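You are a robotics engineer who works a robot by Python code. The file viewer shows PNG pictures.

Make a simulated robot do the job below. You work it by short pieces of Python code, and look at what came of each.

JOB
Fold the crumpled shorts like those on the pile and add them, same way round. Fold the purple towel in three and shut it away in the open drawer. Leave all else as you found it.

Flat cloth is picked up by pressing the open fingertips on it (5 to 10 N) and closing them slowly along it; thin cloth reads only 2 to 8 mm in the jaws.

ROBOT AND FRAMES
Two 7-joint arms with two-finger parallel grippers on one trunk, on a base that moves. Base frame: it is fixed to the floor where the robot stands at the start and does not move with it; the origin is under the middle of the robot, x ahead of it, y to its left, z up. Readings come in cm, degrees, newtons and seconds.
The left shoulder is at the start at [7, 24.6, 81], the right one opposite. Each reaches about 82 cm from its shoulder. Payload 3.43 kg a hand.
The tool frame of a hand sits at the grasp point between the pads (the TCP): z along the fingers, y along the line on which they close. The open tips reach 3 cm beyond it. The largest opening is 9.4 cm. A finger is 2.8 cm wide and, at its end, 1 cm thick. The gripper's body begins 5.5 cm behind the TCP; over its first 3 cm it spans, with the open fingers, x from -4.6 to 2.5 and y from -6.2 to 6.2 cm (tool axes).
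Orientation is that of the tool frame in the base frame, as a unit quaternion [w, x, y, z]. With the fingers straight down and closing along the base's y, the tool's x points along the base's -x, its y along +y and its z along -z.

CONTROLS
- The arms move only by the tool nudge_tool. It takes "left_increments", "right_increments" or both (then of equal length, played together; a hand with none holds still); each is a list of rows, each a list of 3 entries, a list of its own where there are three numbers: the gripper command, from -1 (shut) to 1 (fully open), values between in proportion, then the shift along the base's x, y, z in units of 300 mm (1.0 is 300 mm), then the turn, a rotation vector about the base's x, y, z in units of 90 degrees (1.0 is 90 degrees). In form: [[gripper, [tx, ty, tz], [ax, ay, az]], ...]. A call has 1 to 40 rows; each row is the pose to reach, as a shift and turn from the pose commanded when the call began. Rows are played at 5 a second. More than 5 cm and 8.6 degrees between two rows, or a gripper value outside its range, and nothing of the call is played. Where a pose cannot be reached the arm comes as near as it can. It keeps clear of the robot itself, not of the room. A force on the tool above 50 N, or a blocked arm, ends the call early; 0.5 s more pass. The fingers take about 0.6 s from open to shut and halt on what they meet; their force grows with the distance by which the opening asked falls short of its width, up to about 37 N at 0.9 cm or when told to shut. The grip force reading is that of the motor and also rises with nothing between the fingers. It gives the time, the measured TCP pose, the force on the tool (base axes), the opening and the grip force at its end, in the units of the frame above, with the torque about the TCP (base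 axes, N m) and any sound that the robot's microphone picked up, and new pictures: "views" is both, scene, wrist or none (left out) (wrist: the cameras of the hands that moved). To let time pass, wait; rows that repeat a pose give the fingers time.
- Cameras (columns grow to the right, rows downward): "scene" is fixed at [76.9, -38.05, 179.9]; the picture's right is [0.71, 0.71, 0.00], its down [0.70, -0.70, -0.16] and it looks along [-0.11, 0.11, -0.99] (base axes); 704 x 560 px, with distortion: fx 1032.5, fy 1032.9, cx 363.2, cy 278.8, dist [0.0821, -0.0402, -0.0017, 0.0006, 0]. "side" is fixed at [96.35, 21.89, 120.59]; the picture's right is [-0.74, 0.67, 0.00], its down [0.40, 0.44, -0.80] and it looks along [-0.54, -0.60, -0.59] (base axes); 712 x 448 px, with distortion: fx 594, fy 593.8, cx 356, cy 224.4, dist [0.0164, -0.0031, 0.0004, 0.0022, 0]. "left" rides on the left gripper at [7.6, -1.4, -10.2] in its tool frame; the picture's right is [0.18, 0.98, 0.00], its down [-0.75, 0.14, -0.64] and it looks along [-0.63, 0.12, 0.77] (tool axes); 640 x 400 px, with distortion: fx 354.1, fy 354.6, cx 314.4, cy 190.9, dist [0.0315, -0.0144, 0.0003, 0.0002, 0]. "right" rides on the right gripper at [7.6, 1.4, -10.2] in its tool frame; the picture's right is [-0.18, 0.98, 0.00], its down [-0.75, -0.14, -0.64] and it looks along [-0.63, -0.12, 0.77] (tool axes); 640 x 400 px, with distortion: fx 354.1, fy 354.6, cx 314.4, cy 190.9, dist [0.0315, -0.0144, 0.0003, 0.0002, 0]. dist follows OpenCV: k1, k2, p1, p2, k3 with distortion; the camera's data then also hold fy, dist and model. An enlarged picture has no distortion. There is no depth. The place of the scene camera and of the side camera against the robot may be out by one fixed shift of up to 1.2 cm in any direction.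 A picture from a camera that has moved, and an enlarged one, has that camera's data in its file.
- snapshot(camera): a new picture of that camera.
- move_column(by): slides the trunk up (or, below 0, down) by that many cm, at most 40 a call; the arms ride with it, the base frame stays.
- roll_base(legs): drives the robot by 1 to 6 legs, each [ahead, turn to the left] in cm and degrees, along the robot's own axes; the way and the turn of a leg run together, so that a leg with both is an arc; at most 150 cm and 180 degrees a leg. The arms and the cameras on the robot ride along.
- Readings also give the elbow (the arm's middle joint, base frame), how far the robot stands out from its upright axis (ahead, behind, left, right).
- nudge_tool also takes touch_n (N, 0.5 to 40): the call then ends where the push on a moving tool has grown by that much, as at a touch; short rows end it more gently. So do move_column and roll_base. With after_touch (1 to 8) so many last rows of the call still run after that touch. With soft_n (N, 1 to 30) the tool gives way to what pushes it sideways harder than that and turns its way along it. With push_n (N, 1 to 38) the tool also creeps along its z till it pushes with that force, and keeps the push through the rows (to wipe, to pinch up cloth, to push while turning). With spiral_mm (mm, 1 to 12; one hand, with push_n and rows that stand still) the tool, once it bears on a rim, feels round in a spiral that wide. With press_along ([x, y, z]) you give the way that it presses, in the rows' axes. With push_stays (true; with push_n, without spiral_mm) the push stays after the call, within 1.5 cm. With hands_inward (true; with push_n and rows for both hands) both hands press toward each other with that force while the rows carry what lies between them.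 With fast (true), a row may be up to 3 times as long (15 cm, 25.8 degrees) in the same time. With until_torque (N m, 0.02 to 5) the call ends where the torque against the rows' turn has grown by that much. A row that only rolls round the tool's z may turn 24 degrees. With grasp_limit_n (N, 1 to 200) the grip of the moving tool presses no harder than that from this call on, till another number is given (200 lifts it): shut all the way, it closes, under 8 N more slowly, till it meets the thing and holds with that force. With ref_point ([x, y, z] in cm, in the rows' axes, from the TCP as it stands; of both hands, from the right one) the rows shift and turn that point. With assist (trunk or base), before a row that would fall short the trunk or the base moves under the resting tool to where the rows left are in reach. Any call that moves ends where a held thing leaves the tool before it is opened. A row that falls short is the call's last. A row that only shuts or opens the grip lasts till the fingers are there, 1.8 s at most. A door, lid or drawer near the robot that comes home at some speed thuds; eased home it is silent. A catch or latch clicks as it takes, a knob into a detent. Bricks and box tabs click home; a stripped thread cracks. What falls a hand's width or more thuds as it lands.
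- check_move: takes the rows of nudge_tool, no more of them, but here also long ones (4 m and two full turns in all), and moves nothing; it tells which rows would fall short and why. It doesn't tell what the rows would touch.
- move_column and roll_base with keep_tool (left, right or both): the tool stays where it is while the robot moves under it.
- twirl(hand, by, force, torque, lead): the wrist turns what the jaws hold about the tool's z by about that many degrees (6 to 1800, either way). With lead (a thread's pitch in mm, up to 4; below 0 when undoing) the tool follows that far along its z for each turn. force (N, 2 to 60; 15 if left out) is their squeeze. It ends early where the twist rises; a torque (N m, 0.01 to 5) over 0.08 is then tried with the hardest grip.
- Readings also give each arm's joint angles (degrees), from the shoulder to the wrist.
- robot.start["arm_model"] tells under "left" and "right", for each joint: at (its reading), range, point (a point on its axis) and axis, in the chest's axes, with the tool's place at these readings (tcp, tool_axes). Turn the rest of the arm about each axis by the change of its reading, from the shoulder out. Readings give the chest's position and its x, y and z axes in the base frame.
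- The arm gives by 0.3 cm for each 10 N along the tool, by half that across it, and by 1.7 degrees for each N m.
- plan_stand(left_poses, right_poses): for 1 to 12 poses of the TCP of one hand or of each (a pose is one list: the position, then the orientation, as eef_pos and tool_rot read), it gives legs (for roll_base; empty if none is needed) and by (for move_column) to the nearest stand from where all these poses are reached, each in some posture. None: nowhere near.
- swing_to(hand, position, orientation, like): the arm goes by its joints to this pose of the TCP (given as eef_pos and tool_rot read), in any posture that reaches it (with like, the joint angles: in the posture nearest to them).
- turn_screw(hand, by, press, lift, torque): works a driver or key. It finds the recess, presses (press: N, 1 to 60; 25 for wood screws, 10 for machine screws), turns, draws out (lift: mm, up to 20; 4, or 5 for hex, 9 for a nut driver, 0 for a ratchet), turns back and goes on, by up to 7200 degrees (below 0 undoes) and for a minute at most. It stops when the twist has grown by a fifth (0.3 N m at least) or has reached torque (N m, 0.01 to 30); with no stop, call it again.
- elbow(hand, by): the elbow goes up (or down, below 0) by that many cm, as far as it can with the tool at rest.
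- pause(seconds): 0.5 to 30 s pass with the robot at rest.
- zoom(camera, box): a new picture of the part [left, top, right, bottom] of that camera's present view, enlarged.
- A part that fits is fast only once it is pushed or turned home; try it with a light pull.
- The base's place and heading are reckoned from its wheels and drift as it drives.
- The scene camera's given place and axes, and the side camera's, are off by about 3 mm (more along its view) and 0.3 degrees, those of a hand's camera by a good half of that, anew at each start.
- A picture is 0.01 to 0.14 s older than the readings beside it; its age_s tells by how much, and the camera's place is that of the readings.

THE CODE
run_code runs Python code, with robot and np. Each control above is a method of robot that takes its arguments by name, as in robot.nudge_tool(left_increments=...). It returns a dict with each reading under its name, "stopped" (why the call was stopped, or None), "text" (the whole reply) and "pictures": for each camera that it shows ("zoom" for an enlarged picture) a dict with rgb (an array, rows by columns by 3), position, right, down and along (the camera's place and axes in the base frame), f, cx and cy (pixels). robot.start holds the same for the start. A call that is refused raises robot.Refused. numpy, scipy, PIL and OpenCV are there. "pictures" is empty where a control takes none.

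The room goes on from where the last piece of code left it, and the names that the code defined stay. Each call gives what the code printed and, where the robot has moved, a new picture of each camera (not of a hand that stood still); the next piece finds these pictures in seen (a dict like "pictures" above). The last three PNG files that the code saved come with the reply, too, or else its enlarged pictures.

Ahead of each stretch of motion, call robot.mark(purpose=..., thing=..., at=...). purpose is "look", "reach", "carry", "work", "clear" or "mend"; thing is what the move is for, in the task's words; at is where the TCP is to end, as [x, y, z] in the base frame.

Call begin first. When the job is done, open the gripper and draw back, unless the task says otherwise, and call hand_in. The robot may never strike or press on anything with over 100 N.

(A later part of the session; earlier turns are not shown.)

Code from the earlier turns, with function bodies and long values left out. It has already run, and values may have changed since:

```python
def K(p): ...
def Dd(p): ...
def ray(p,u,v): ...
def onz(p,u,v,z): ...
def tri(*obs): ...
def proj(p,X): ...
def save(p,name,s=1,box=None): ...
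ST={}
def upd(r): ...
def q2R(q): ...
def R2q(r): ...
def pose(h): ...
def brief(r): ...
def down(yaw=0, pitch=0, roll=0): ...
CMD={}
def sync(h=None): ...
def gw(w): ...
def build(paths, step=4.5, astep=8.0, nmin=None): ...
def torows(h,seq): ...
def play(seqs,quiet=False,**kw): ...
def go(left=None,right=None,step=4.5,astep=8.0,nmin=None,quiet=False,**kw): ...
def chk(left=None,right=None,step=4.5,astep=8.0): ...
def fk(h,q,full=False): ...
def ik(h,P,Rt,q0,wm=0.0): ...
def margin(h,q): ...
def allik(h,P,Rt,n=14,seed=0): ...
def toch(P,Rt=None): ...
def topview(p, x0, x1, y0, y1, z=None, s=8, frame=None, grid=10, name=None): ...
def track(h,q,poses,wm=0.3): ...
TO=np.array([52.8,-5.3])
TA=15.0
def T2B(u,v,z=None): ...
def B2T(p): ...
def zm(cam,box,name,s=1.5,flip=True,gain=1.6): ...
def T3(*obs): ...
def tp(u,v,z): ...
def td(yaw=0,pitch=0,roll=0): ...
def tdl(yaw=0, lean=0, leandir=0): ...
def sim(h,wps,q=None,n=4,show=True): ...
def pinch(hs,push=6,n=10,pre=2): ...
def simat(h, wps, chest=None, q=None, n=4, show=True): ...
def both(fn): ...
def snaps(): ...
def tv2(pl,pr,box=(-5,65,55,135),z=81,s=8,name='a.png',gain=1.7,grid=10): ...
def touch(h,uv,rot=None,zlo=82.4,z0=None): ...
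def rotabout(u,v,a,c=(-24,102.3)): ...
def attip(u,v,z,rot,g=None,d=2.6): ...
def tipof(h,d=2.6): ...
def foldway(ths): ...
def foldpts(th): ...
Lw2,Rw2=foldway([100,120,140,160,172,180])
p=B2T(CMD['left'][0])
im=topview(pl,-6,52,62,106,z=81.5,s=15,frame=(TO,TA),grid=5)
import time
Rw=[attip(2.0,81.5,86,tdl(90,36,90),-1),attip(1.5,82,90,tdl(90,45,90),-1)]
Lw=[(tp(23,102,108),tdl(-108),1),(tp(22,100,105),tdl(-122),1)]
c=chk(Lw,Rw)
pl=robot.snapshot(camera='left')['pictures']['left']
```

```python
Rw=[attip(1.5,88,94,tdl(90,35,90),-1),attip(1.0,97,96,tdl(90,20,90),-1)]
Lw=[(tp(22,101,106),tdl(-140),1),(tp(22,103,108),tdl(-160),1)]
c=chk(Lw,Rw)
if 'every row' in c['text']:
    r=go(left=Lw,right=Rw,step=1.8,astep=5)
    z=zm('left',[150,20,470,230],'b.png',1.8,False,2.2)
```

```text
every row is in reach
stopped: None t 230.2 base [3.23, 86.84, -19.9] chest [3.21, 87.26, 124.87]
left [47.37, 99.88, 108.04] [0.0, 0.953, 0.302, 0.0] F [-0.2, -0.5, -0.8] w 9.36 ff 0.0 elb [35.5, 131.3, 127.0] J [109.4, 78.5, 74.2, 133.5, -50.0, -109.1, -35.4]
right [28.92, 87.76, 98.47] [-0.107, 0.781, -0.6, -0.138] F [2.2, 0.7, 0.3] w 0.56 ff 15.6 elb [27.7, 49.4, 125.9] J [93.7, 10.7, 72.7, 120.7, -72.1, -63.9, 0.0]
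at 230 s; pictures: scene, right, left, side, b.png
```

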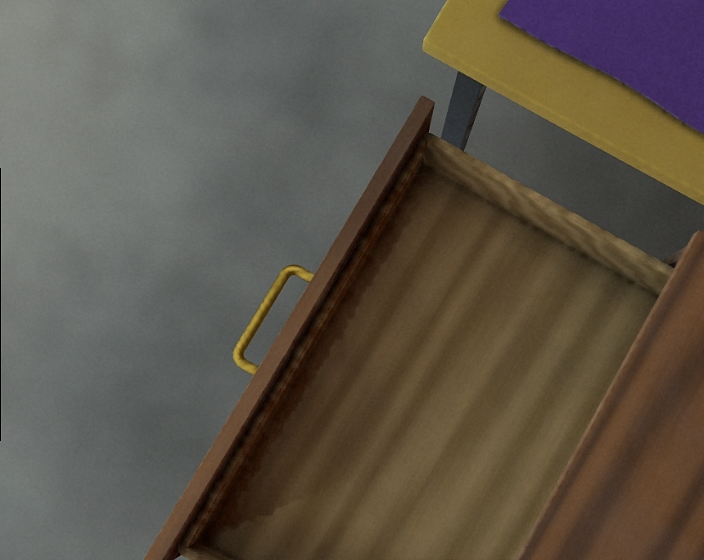

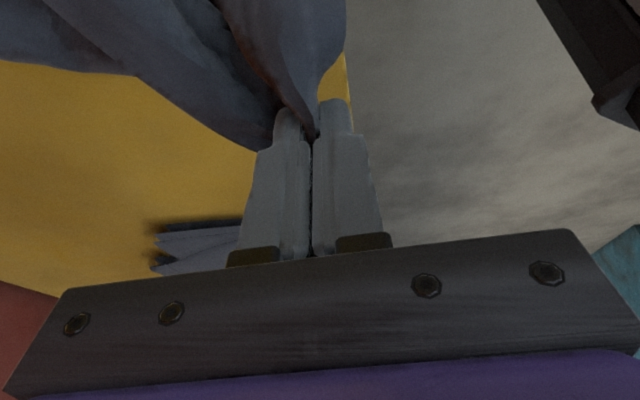

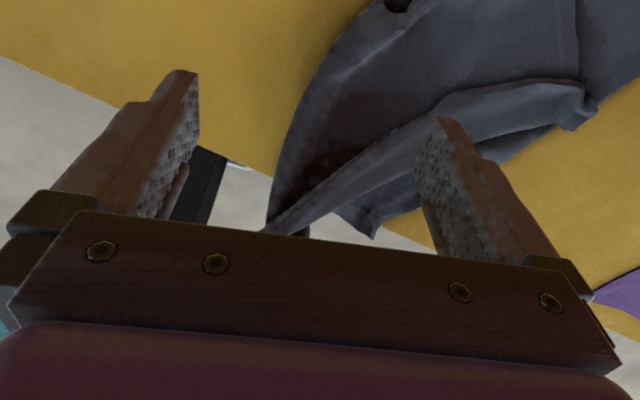

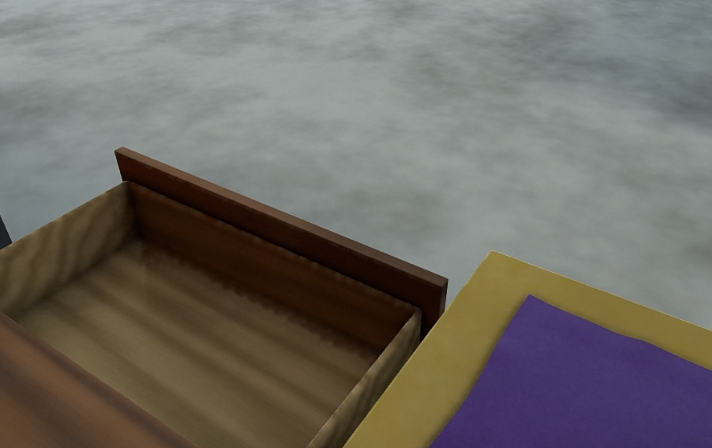

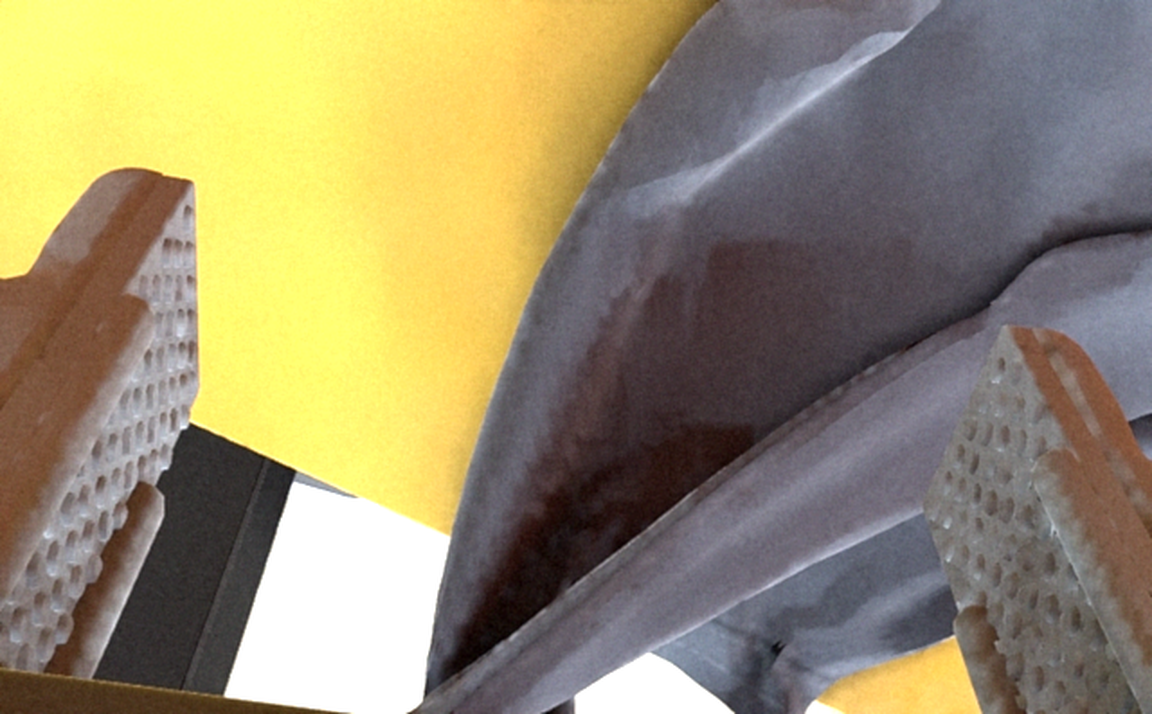

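```python
Rw=[attip(0.8,92,93,tdl(90,35,90),-1),attip(0.5,87,88.5,tdl(90,50,90),-1)]
Lw=[(tp(20,104,106),tdl(-155,4,-155),1),(tp(17,104,104),tdl(-150,8,-150),1)]
c=chk(Lw,Rw)
if 'every row' in c['text']:
    r=go(left=Lw,right=Rw,step=1.5,astep=5)
    z=zm('left',[150,20,470,230],'b.png',1.8,False,2.4)
```

```text
every row is in reach
stopped: None t 233.1 base [3.23, 86.84, -19.9] chest [3.19, 87.32, 124.93]
left [42.25, 99.57, 104.05] [0.027, 0.921, 0.383, -0.063] F [-0.2, 0.0, -0.2] w 9.36 ff 0.1 elb [33.0, 133.1, 125.4] J [105.4, 84.9, 70.0, 140.9, -56.0, -98.3, -29.6]
right [31.24, 76.91, 90.17] [-0.257, 0.72, -0.551, -0.335] F [2.5, 1.9, 2.5] w 0.56 ff 14.9 elb [15.4, 38.5, 114.5] J [65.3, 41.6, 77.9, 110.7, -51.9, -55.0, -63.5]
at 233 s; pictures: scene, right, left, side, b.png
```

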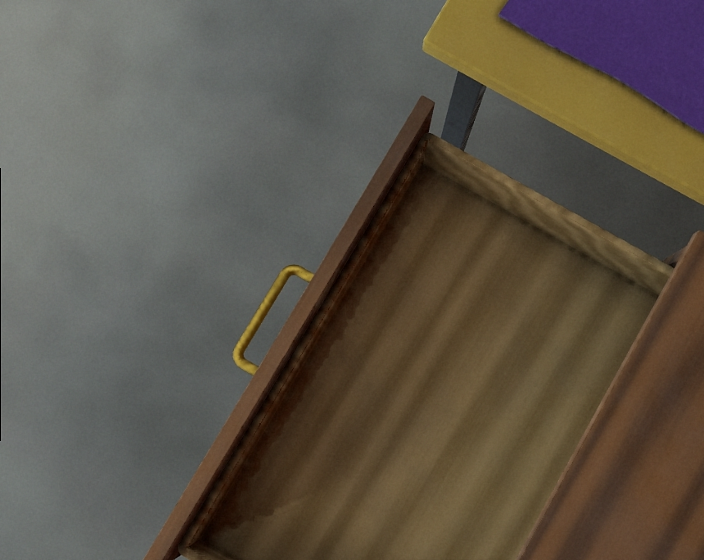

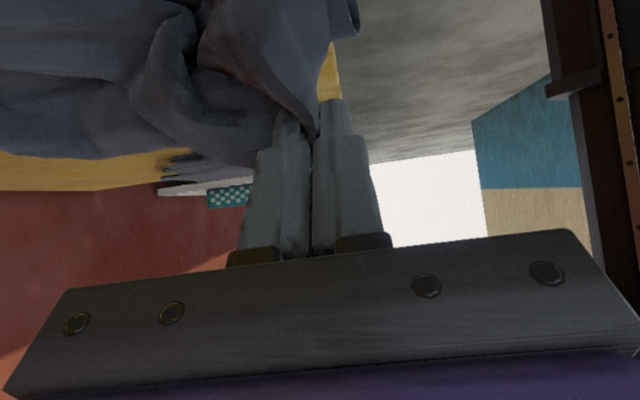

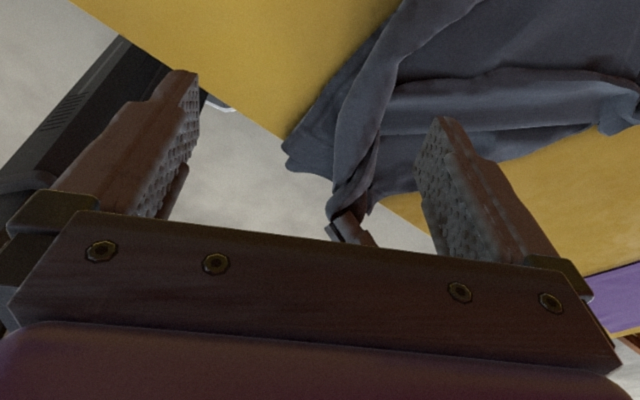

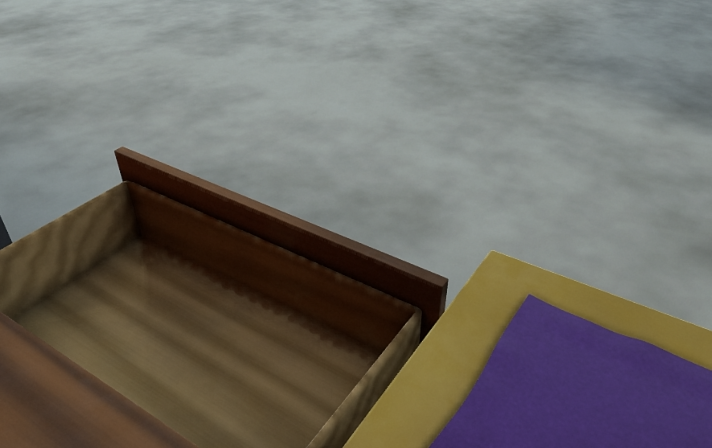

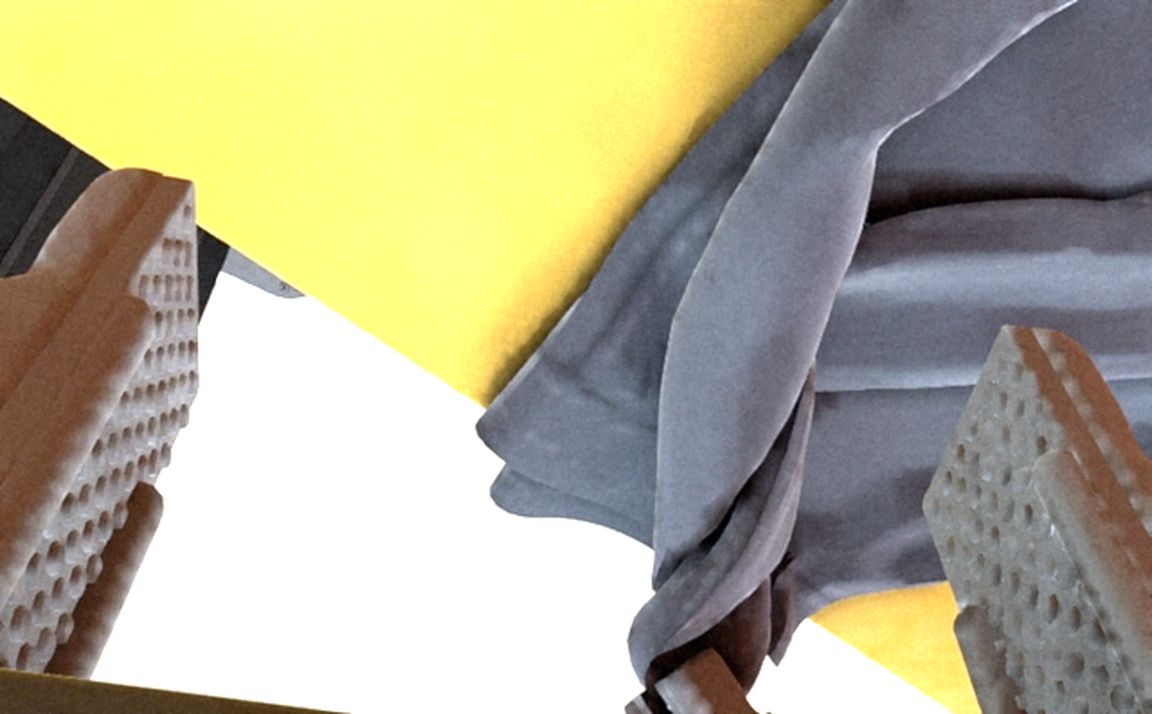

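```python
Rw=[attip(0.3,83,87,tdl(90,55,90),-1),attip(0.3,82.5,87,tdl(90,55,90),gw(5)),attip(0.3,77,92,tdl(90,45,90),gw(8)),(tp(12,66,104),tdl(80,0,90),1)]
c=chk(right=Rw)
if 'every row' in c['text']:
    robot.mark(purpose='clear',thing='waist corner of the shorts',at=Rw[-1][0].tolist())
    r=go(right=Rw,nmin=[4,3,2,1])
    pl,pr=snaps();tv2(pl,pr,box=(-8,50,64,104),z=81.5,s=15,grid=5,gain=1.9)
```

```text
every row is in reach
stopped: None t 236.8 base [3.23, 86.84, -19.9] chest [3.17, 87.26, 125.01]
left [42.24, 99.53, 104.06] [0.027, 0.921, 0.383, -0.063] F [0.4, 0.0, -0.4] w 9.36 ff 0.1 elb [33.1, 133.0, 125.4] J [105.3, 84.9, 69.9, 140.9, -56.2, -98.2, -29.6]
right [47.25, 61.5, 104.06] [-0.003, 0.737, -0.676, 0.0] F [-0.1, 0.8, 0.7] w 9.2 ff 0.2 elb [21.3, 41.1, 129.6] J [102.0, 31.2, 72.7, 97.0, -53.2, -92.8, -23.9]
at 237 s; pictures: scene, right, side, a.png
```

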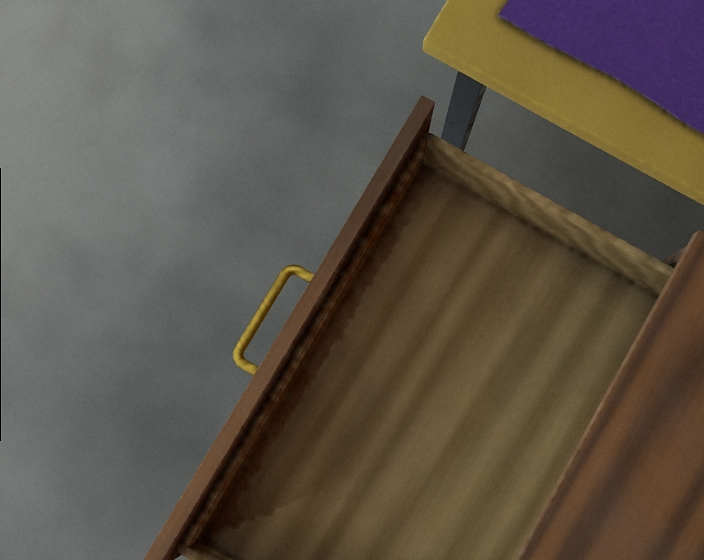

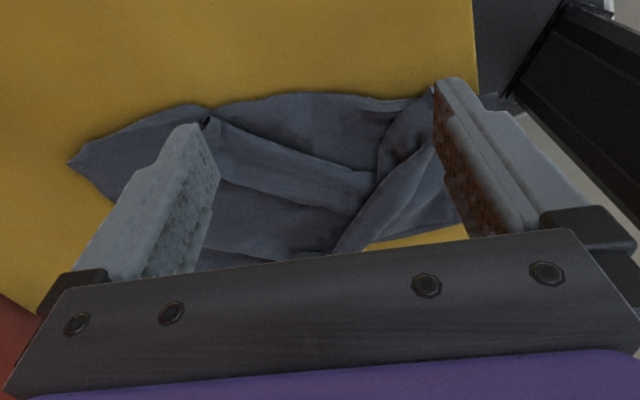

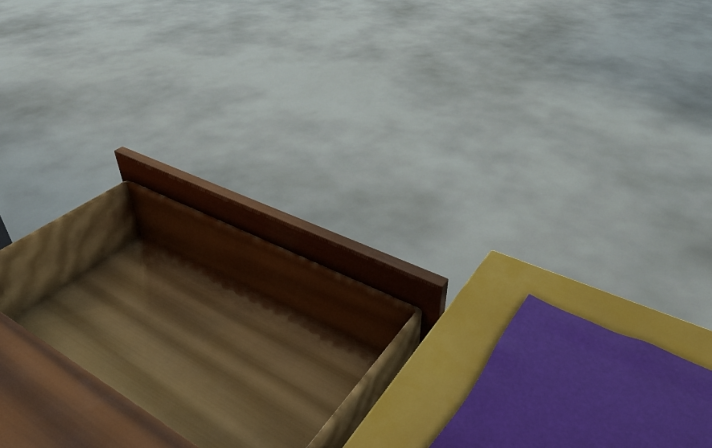

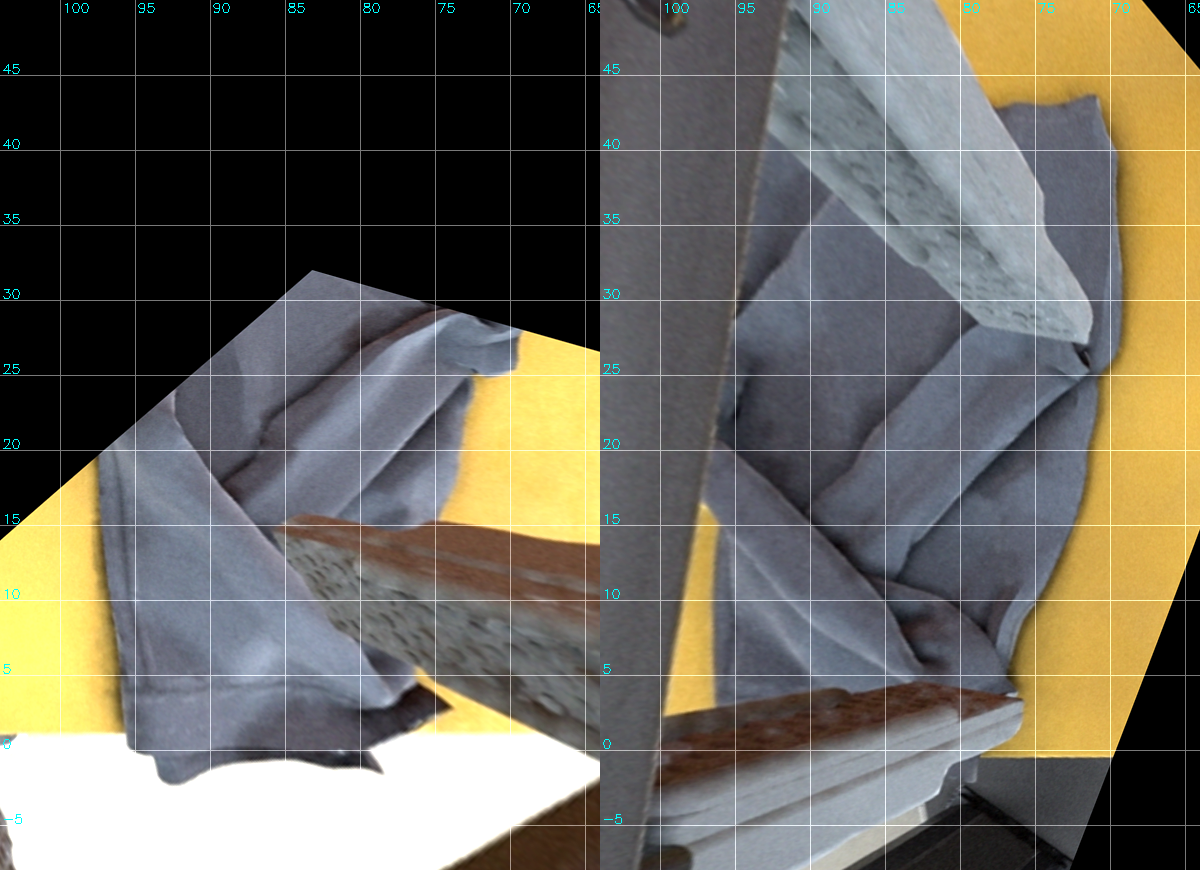

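```python
pL15,pR15=pl,pr
zL15=zm('left',[260,100,440,230],'a.png',2,False,2.6);zR15=zm('right',[350,70,510,250],'b.png',2,False,2.6)
```

```text
at 237 s; pictures: a.png, b.png
```

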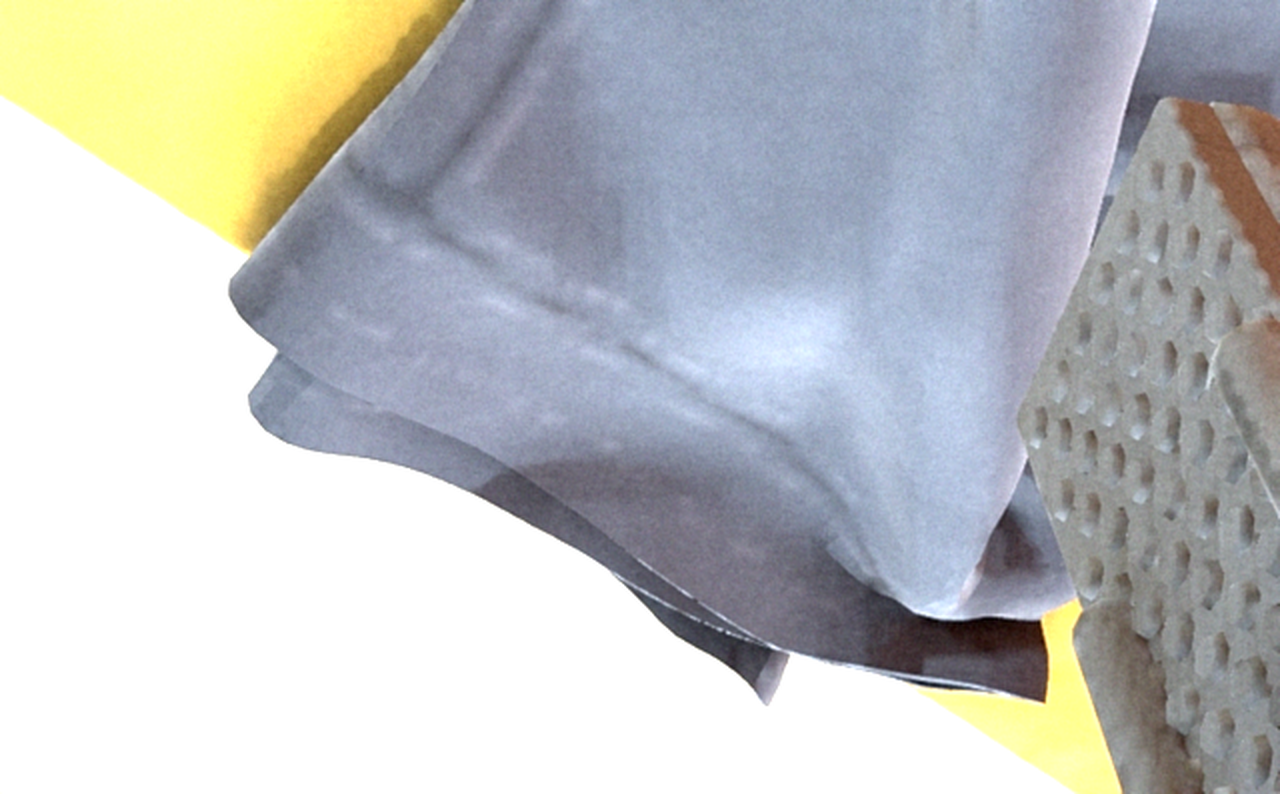

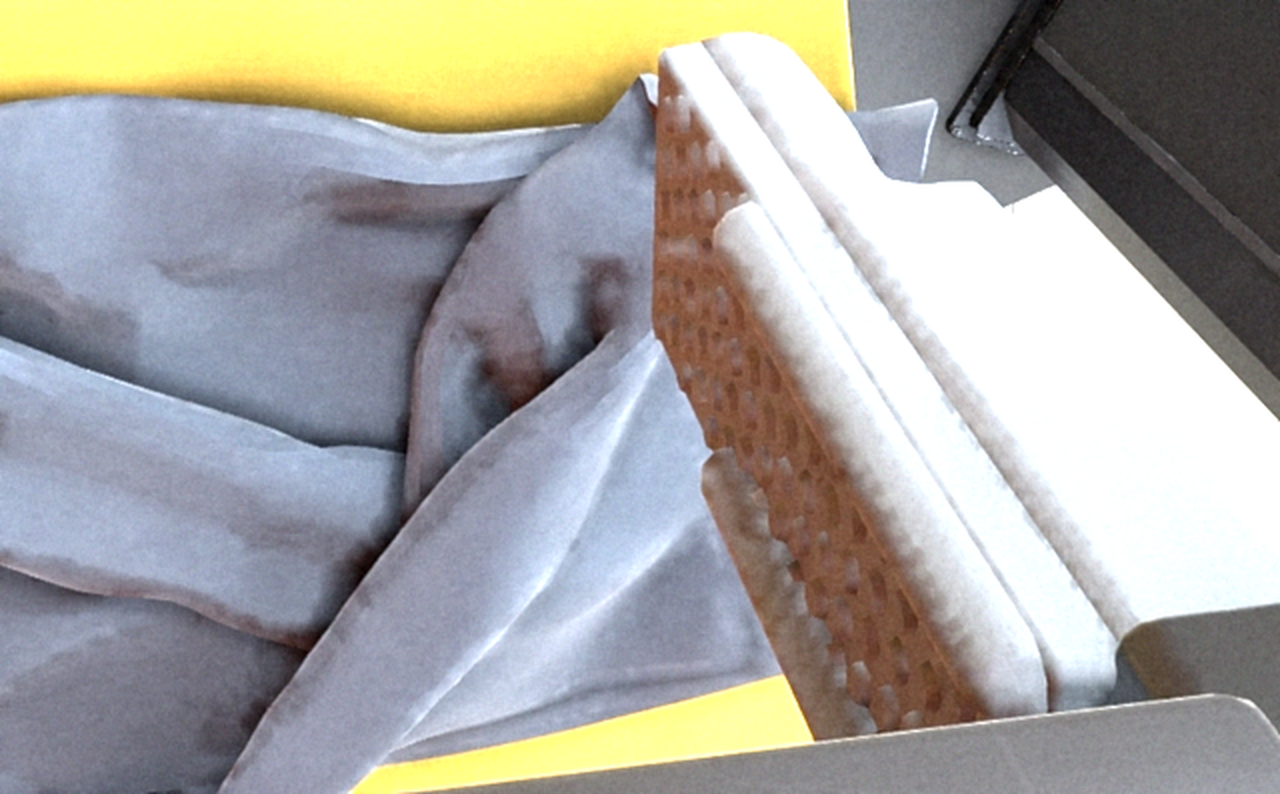

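```python
print('top corner',T3((zL15,1046/2,700/2),(zR15,648/2,78/2)),'bottom corner',T3((zL15,768/2,704/2),(zR15,935/2,100/2)))
sync()
Rw=[(tp(7,82,96),td(25),gw(7)),(tp(5,89.5,89),td(0),gw(6))]
c=chk(right=Rw+[(tp(5,89.5,83),td(0),gw(6)),(tp(1.2,92,83),td(0),gw(6))])
if 'every row' in c['text']:
    robot.mark(purpose='reach',thing='waistband of the shorts',at=tp(5,89.5,84).tolist())
    r=go(right=Rw,quiet=True)
    ok=touch('right',(5,89.5))
```

```text
top corner (array([ 3.95, 75.52, 83.07]), [0.03, 0.03]) bottom corner (array([-1.65, 78.67, 81.91]), [0.35, 0.35])
every row is in reach
touch right True [ 5.08 89.52 83.65] [-0.3, 0.4, 2.9]
at 243 s; pictures: scene, right, side
```

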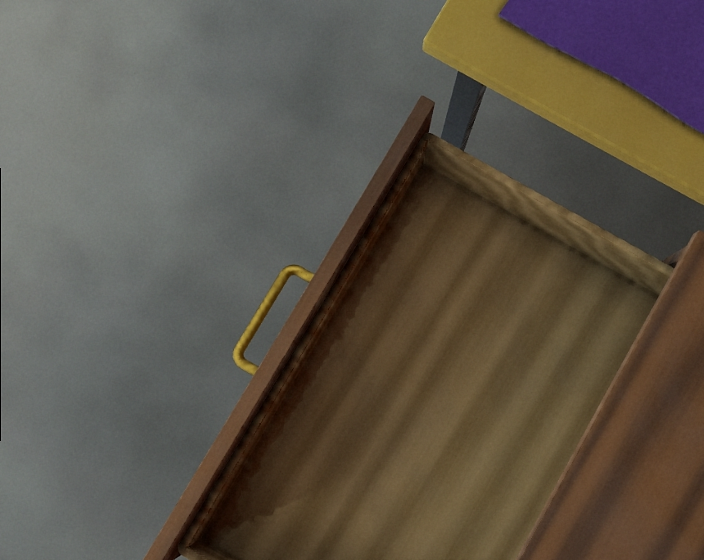

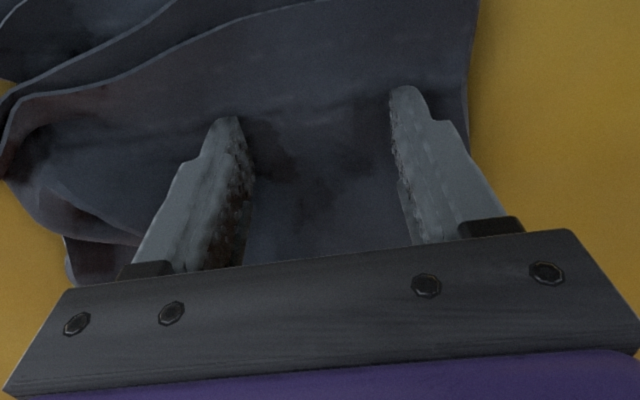

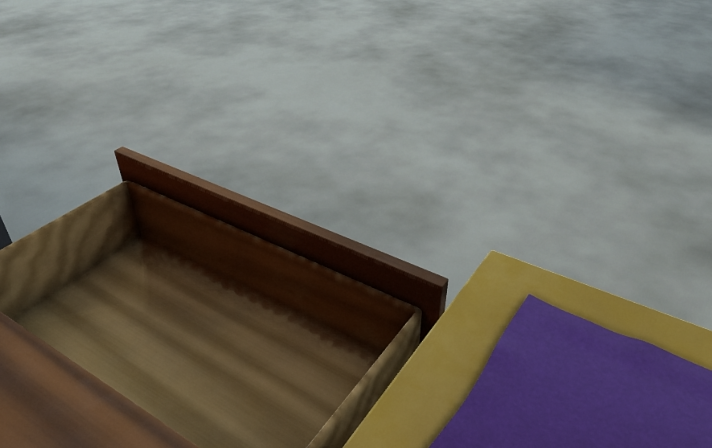

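```python
robot.mark(purpose='work',thing='waistband of the shorts',at=tp(1.2,92,83.6).tolist())
z0=CMD['right'][0][2]
r=go(right=[(tp(1.2,92,z0),None,None)],step=0.6,push_n=4)
print(B2T(ST['right_eef_pos']))
zL=zm('left',[230,70,450,240],'a.png',2,False,2.6)
```

```text
stopped: None t 245.1 base [3.23, 86.84, -19.9] chest [3.19, 87.3, 124.86]
left [42.26, 99.56, 104.05] [0.027, 0.921, 0.383, -0.063] F [0.0, -0.2, -0.5] w 9.36 ff 0.1 elb [33.0, 133.1, 125.3] J [105.5, 84.9, 70.0, 140.9, -55.8, -98.5, -29.5]
right [30.2, 83.84, 83.56] [-0.001, -0.132, 0.991, 0.002] F [2.2, 0.0, 3.9] w 5.9 ff 0.3 elb [30.3, 58.5, 124.7] J [93.5, -9.1, 49.3, 105.5, -83.4, -57.5, 96.8]
[ 1.24 91.95 83.56]
at 245 s; pictures: scene, right, side, a.png
```

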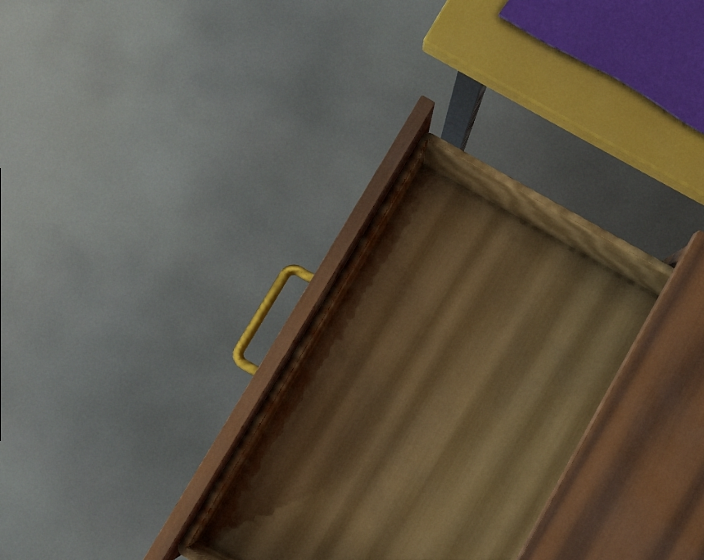

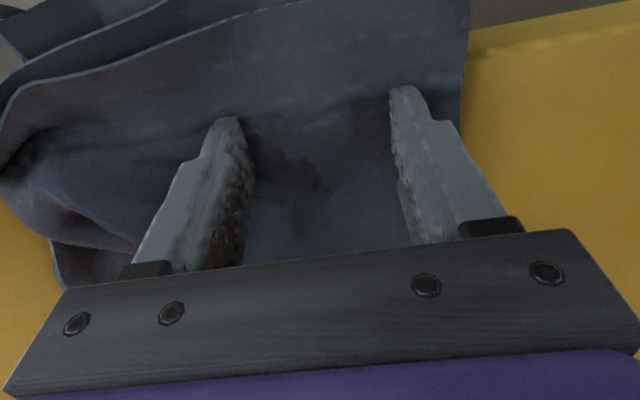

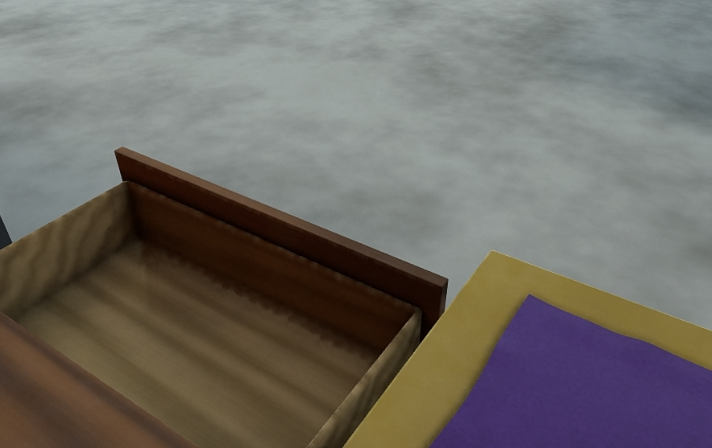

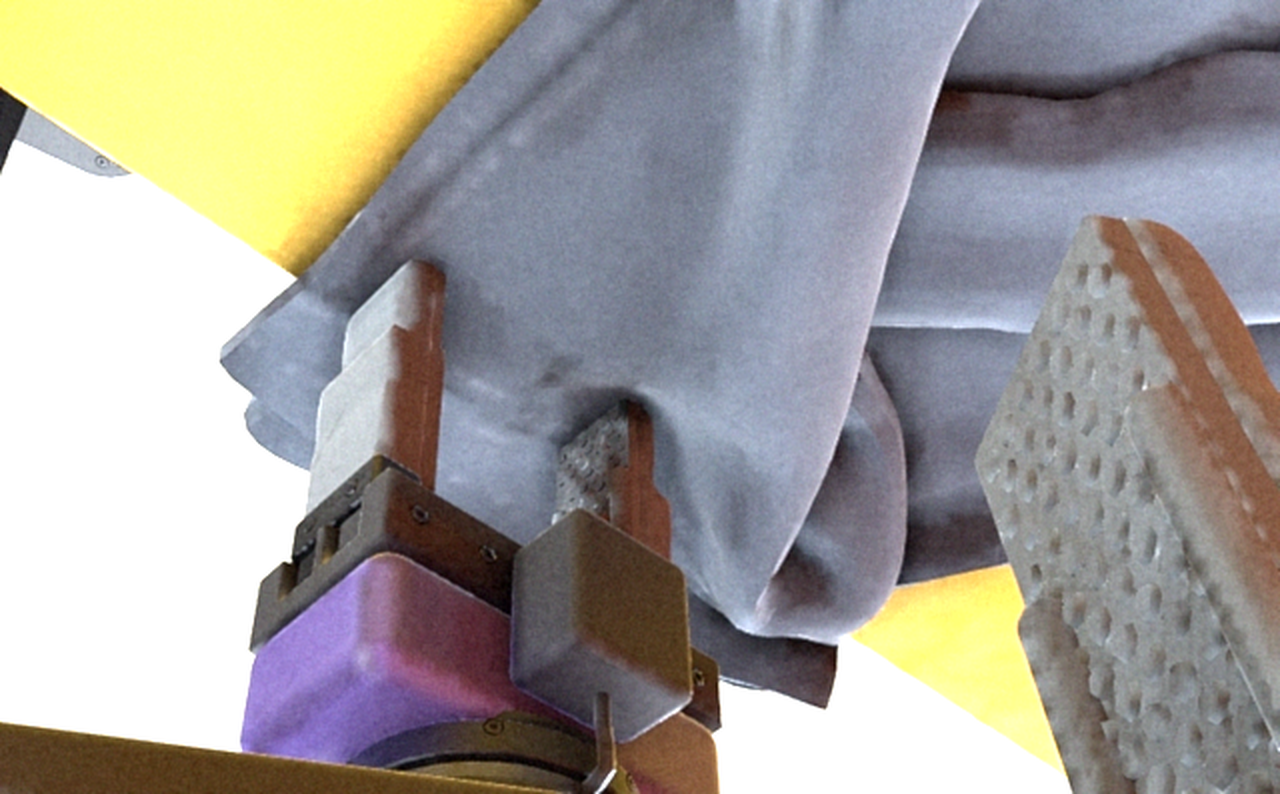

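```python
for back,hd,cz in((28,-35,125),(28,-35,115),(28,-25,115),(24,-28,118)):
    bu,bv=-24-back*np.cos(np.radians(35)),102.3+back*np.sin(np.radians(35))
    print('stand',round(bu,1),round(bv,1),hd,cz)
    simat('left',[attip(-9,97,86,tdl(-90,62,-8)),attip(-9,97,86,tdl(-90,62,-8)),attip(-1.2,96,81.3,tdl(-90,65,-8)),attip(-2,100,105,tdl(-90,45,-10)),attip(0,110,130,tdl(-90,35,-12))],chest=(bu,bv,cz,hd),q=np.array(ST['left_joint angles']))
    simat('right',[attip(-9,82,86,tdl(90,62,8)),attip(-9,82,86,tdl(90,62,8)),attip(-1.2,83,81.3,tdl(90,65,8)),attip(-2,87,105,tdl(90,45,10)),attip(0,97,130,tdl(90,35,12))],chest=(bu,bv,cz,hd),q=np.array([71,37,71,105,-69,-57,-50.]))
```

```text
stand -46.9 118.4 -35 125
left [-11.27  97.32  87.22] [  77.   -3.   49.   99.  -98. -135.  116.] err 0.00 margin 20
left [-11.27  97.32  87.22] [  77.   -3.   49.   99.  -98. -135.  116.] err 0.00 margin 20
left [-3.53 96.33 82.4 ] [  71.    1.   47.   85. -118. -118.  101.] err 0.00 margin 22
left [ -3.81 100.32 106.84] [ 119.   22.   57.  126.  -85. -103.   83.] err 0.00 margin 18
left [ -1.46 110.31 132.13] [ 140.   52.   82.  124.  -38. -126.   56.] err 0.00 margin 12
right [-11.27  81.68  87.22] [  14.   45.  130.  106. -145.  -22.  -66.] err 0.01 margin 17
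right [-11.27  81.68  87.22] [  14.   45.  130.  106. -145.  -22.  -66.] err 0.01 margin 17
right [-3.53 82.67 82.4 ] [  22.   28.  126.   82. -136.  -13.  -86.] err 0.01 margin 18
right [ -3.81  86.68 106.84] [  89.   41.   83.  112. -106.  -52.  -27.] err 0.01 margin 20
right [ -1.46  96.69 132.13] [125.  17.  88.  89. -50. -80. -27.] err 0.00 margin 33
stand -46.9 118.4 -35 115
left [-11.27  97.32  87.22] [ 100.   -6.   51.  113.  -81. -131.  119.] err 0.00 margin 17
left [-11.27  97.32  87.22] [ 100.   -6.   51.  113.  -81. -131.  119.] err 0.00 margin 17
left [-3.53 96.33 82.4 ] [  90.    2.   47.  102. -102. -124.  106.] err 0.00 margin 19
left [ -3.81 100.32 106.84] [ 129.   28.   67.  126.  -70. -108.   74.] err 0.00 margin 18
left [ -1.46 110.31 132.13] [ 149.   45.   83.  107.  -24. -136.   53.] err 0.00 margin 18
right [-11.27  81.68  87.22] [  35.   58.  116.  120. -147.  -30.  -40.] err 0.01 margin 16
right [-11.27  81.68  87.22] [  35.   58.  116.  120. -147.  -30.  -40.] err 0.01 margin 17
right [-3.53 82.67 82.4 ] [  30.   38.  122.  100. -146.  -26.  -56.] err 0.01 margin 17
right [ -3.81  86.68 106.84] [106.  41.  81. 112. -87. -56. -30.] err 0.00 margin 25
right [ -1.46  96.69 132.13] [132.  11.  91.  71. -37. -92. -30.] err 0.00 margin 34
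stand -46.9 118.4 -25 115
left [-11.27  97.32  87.22] [  90.   -8.   58.  106.  -90. -135.  108.] err 0.00 margin 14
left [-11.27  97.32  87.22] [  90.   -8.   58.  106.  -90. -135.  108.] err 0.00 margin 15
left [-3.53 96.33 82.4 ] [  81.   -2.   57.   94. -115. -122.   91.] err 0.00 margin 17
left [ -3.81 100.32 106.84] [ 123.   17.   72.  117.  -73. -105.   67.] err 0.00 margin 25
left [ -1.46 110.31 132.13] [ 144.   34.   86.   99.  -32. -126.   42.] err 0.00 margin 26
right [-11.27  81.68  87.22] [  19.   72.  128.  128. -164.  -28.  -21.] err 0.02 margin 0
right [-11.27  81.68  87.22] [  19.   72.  128.  128. -164.  -28.  -21.] err 0.02 margin 0
right [-3.53 82.67 82.4 ] [  16.   48.  135.  109. -156.  -26.  -45.] err 0.01 margin 2
right [ -3.81  86.68 106.84] [106.  57.  82. 122. -90. -61. -24.] err 0.01 margin 17
right [ -1.46  96.69 132.13] [133.  24.  91.  83. -39. -97. -21.] err 0.00 margin 27
stand -43.7 116.1 -28 118
left [-11.27  97.32  87.22] [  90.  -12.   52.  109.  -83. -140.  122.] err 0.01 margin 11
left [-11.27  97.32  87.22] [  90.  -12.   52.  109.  -83. -140.  122.] err 0.01 margin 11
left [-3.53 96.33 82.4 ] [  78.   -1.   52.   98. -109. -130.  104.] err 0.01 margin 14
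left [ -3.81 100.32 106.84] [ 125.   19.   69.  127.  -73. -107.   79.] err 0.00 margin 17
left [ -1.46 110.31 132.13] [ 145.   43.   87.  113.  -27. -130.   53.] err 0.00 margin 15
right [-11.27  81.68  87.22] [   1.   63.  141.  129. -164.  -29.  -33.] err 0.01 margin 0
right [-11.27  81.68  87.22] [   1.   63.  141.  129. -164.  -29.  -33.] err 0.01 margin 0
right [-3.53 82.67 82.4 ] [   6.   40.  140.  109. -155.  -26.  -58.] err 0.01 margin 2
right [ -3.81  86.68 106.84] [100.  55.  84. 128. -98. -62. -17.] err 0.01 margin 11
right [ -1.46  96.69 132.13] [131.  25.  93.  93. -42. -92. -16.] err 0.00 margin 20
at 245 s; pictures: none, as the robot has not moved
```

```python
Rw=[(tp(1.2,92,89),td(0),gw(6.5)),(tp(-0.5,77,93),td(80),gw(8))]
c=chk(right=Rw)
if 'every row' in c['text']:
    robot.mark(purpose='reach',thing='upper waist corner of the shorts',at=tp(0,78,85).tolist())
    r=go(right=Rw)
    zL16=zm('left',[230,70,450,240],'a.png',2,False,2.6);zR16=zm('right',[170,10,470,230],'b.png',2,False,2.6)
```

```text
every row is in reach
stopped: None t 248.2 base [3.23, 86.84, -19.9] chest [3.2, 87.32, 124.82]
left [42.26, 99.58, 104.06] [0.027, 0.921, 0.383, -0.063] F [-0.4, 0.3, -0.5] w 9.36 ff 0.1 elb [33.0, 133.1, 125.3] J [105.5, 84.9, 70.1, 140.9, -55.7, -98.5, -29.5]
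right [32.32, 69.02, 92.92] [0.001, 0.737, -0.676, -0.001] F [0.1, 0.8, 0.5] w 8.0 ff 0.0 elb [22.5, 42.5, 130.0] J [104.8, 26.7, 53.0, 124.9, -77.6, -68.0, -0.6]
at 248 s; pictures: scene, right, side, a.png, b.png
```

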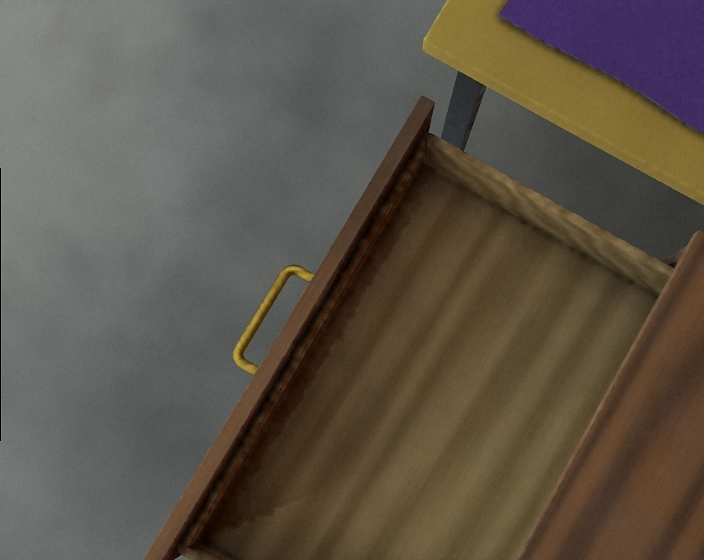

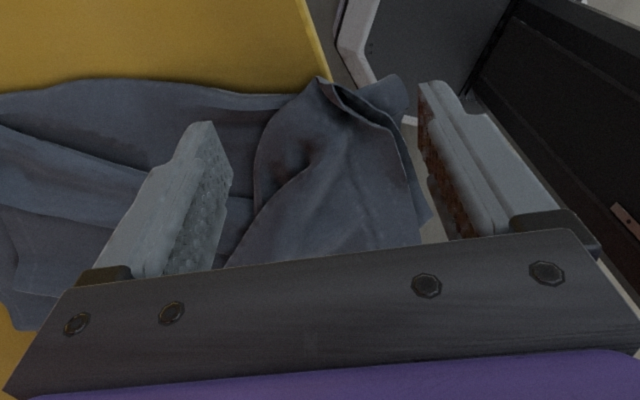

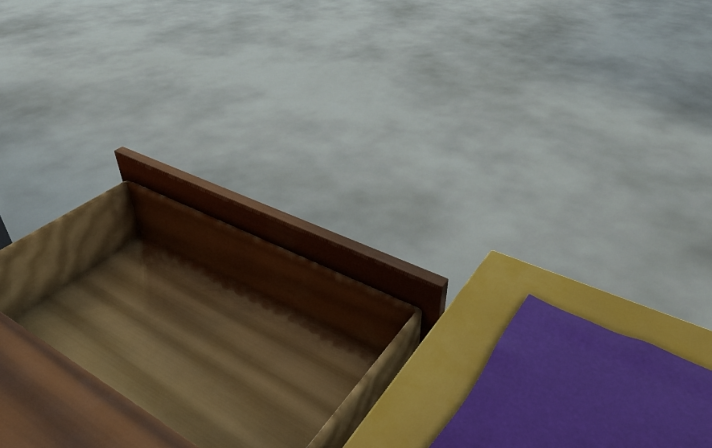

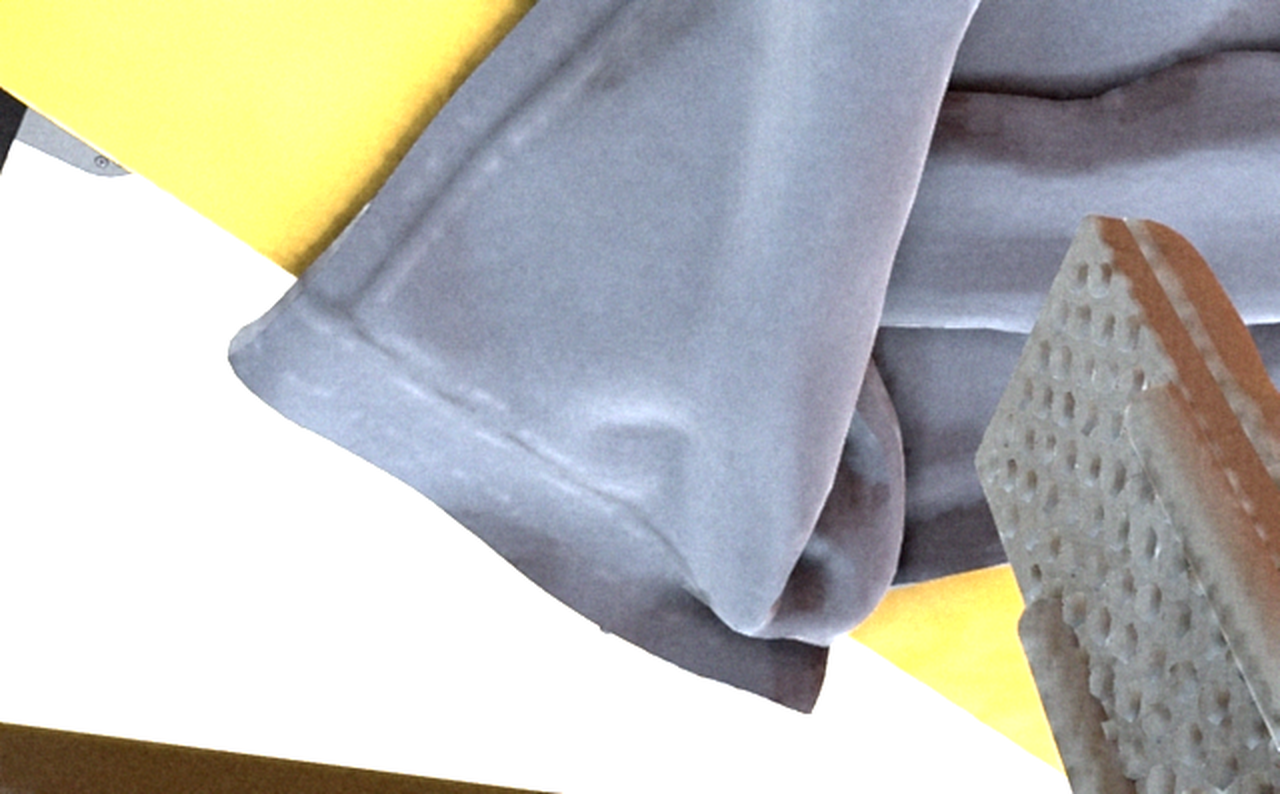

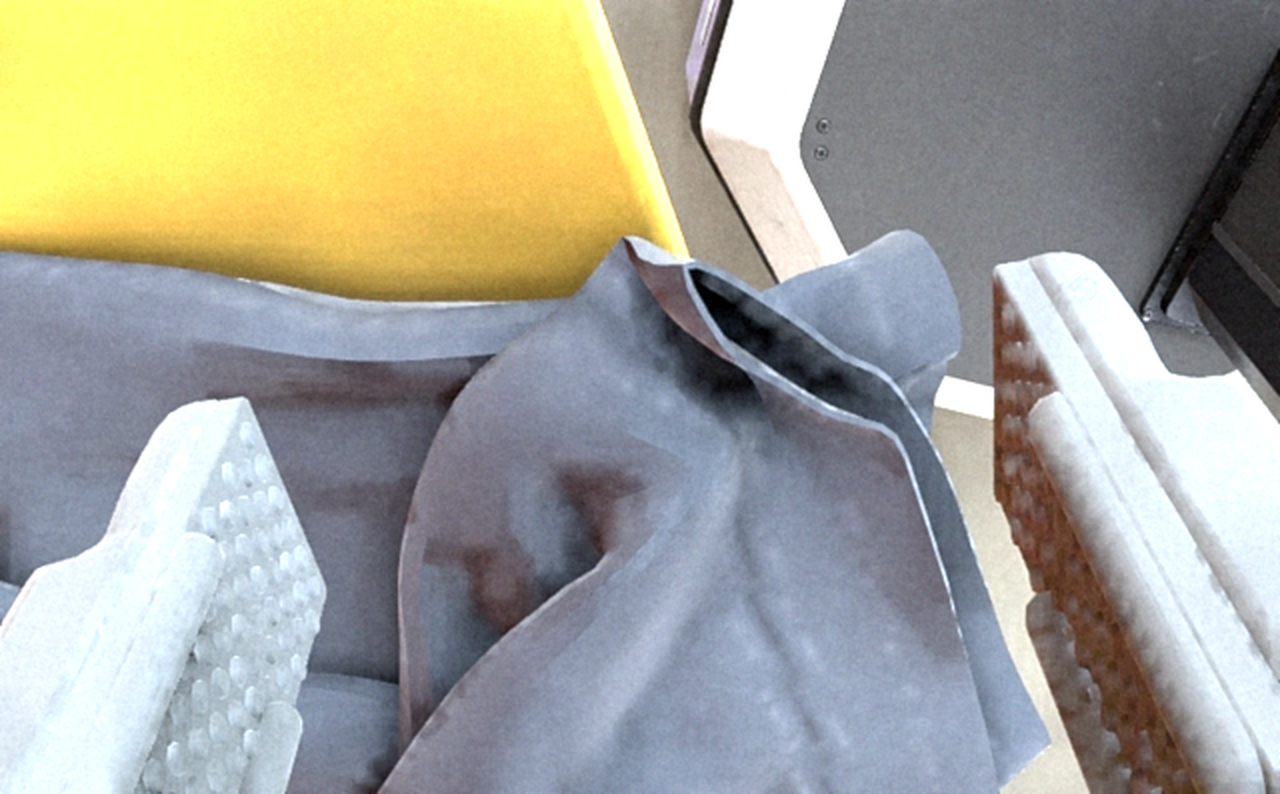

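```python
print('top corner',T3((zL16,810/2,712/2),(zR16,625/2,240/2)))
for z_ in(79,80,81): print('bottom',z_,B2T(onz(zR16,905/2,232/2,z_)))
for z_ in(83,84): print('top edge',z_,[B2T(onz(zR16,a/2,b/2,z_)).round(1) for a,b in[(690,262),(725,355),(885,430),(885,375)]])
print('T',B2T(onz(zL16,350/2,312/2,82.3)),'fold',B2T(onz(zL16,230/2,358/2,82)))
robot.mark(purpose='reach',thing='waistband of the shorts',at=tp(-0.5,77,93).tolist())
r=upd(robot.roll_base(legs=[[-28,0]],keep_tool='right'));sync();brief(r)
print(B2T(ST['chest position']),B2T(ST['right_eef_pos']))
zR17=zm('right',[170,10,470,230],'b.png',2,False,2.6)
```

```text
top corner (array([-0.73, 77.83, 82.88]), [0.31, 0.31])
bottom 79 [-5.05 80.88 79.  ]
bottom 80 [-4.97 80.43 80.  ]
bottom 81 [-4.9  79.97 81.  ]
top edge 83 [array([-1.4, 78.3, 83. ]), array([-1.4, 80.1, 83. ]), array([-3.6, 82.5, 83. ]), array([-3.9, 81.4, 83. ])]
top edge 84 [array([-1.5, 77.9, 84. ]), array([-1.5, 79.6, 84. ]), array([-3.6, 81.9, 84. ]), array([-3.8, 80.9, 84. ])]
T [ 1.7  97.07 82.3 ] fold [-1.67 98.3  82.  ]
stopped: None t 254.2 base [-22.7, 96.62, -19.7] chest [-22.79, 96.6, 124.96]
left [16.25, 108.94, 104.05] [0.027, 0.921, 0.384, -0.063] F [0.2, -0.3, -0.4] w 9.36 ff 0.1 elb [7.0, 142.4, 125.4] J [105.4, 84.9, 69.9, 140.9, -56.1, -98.3, -29.6]
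right [32.65, 68.83, 92.94] [-0.001, 0.738, -0.675, 0.0] F [-0.3, 0.7, 0.8] w 8.0 ff 0.1 elb [2.2, 59.8, 123.1] J [88.7, 8.1, 64.6, 52.1, -51.1, -81.8, -50.1]
[-46.64 117.99 124.96] [-0.28 76.82 92.94]
at 254 s; pictures: scene, right, left, side, b.png
```

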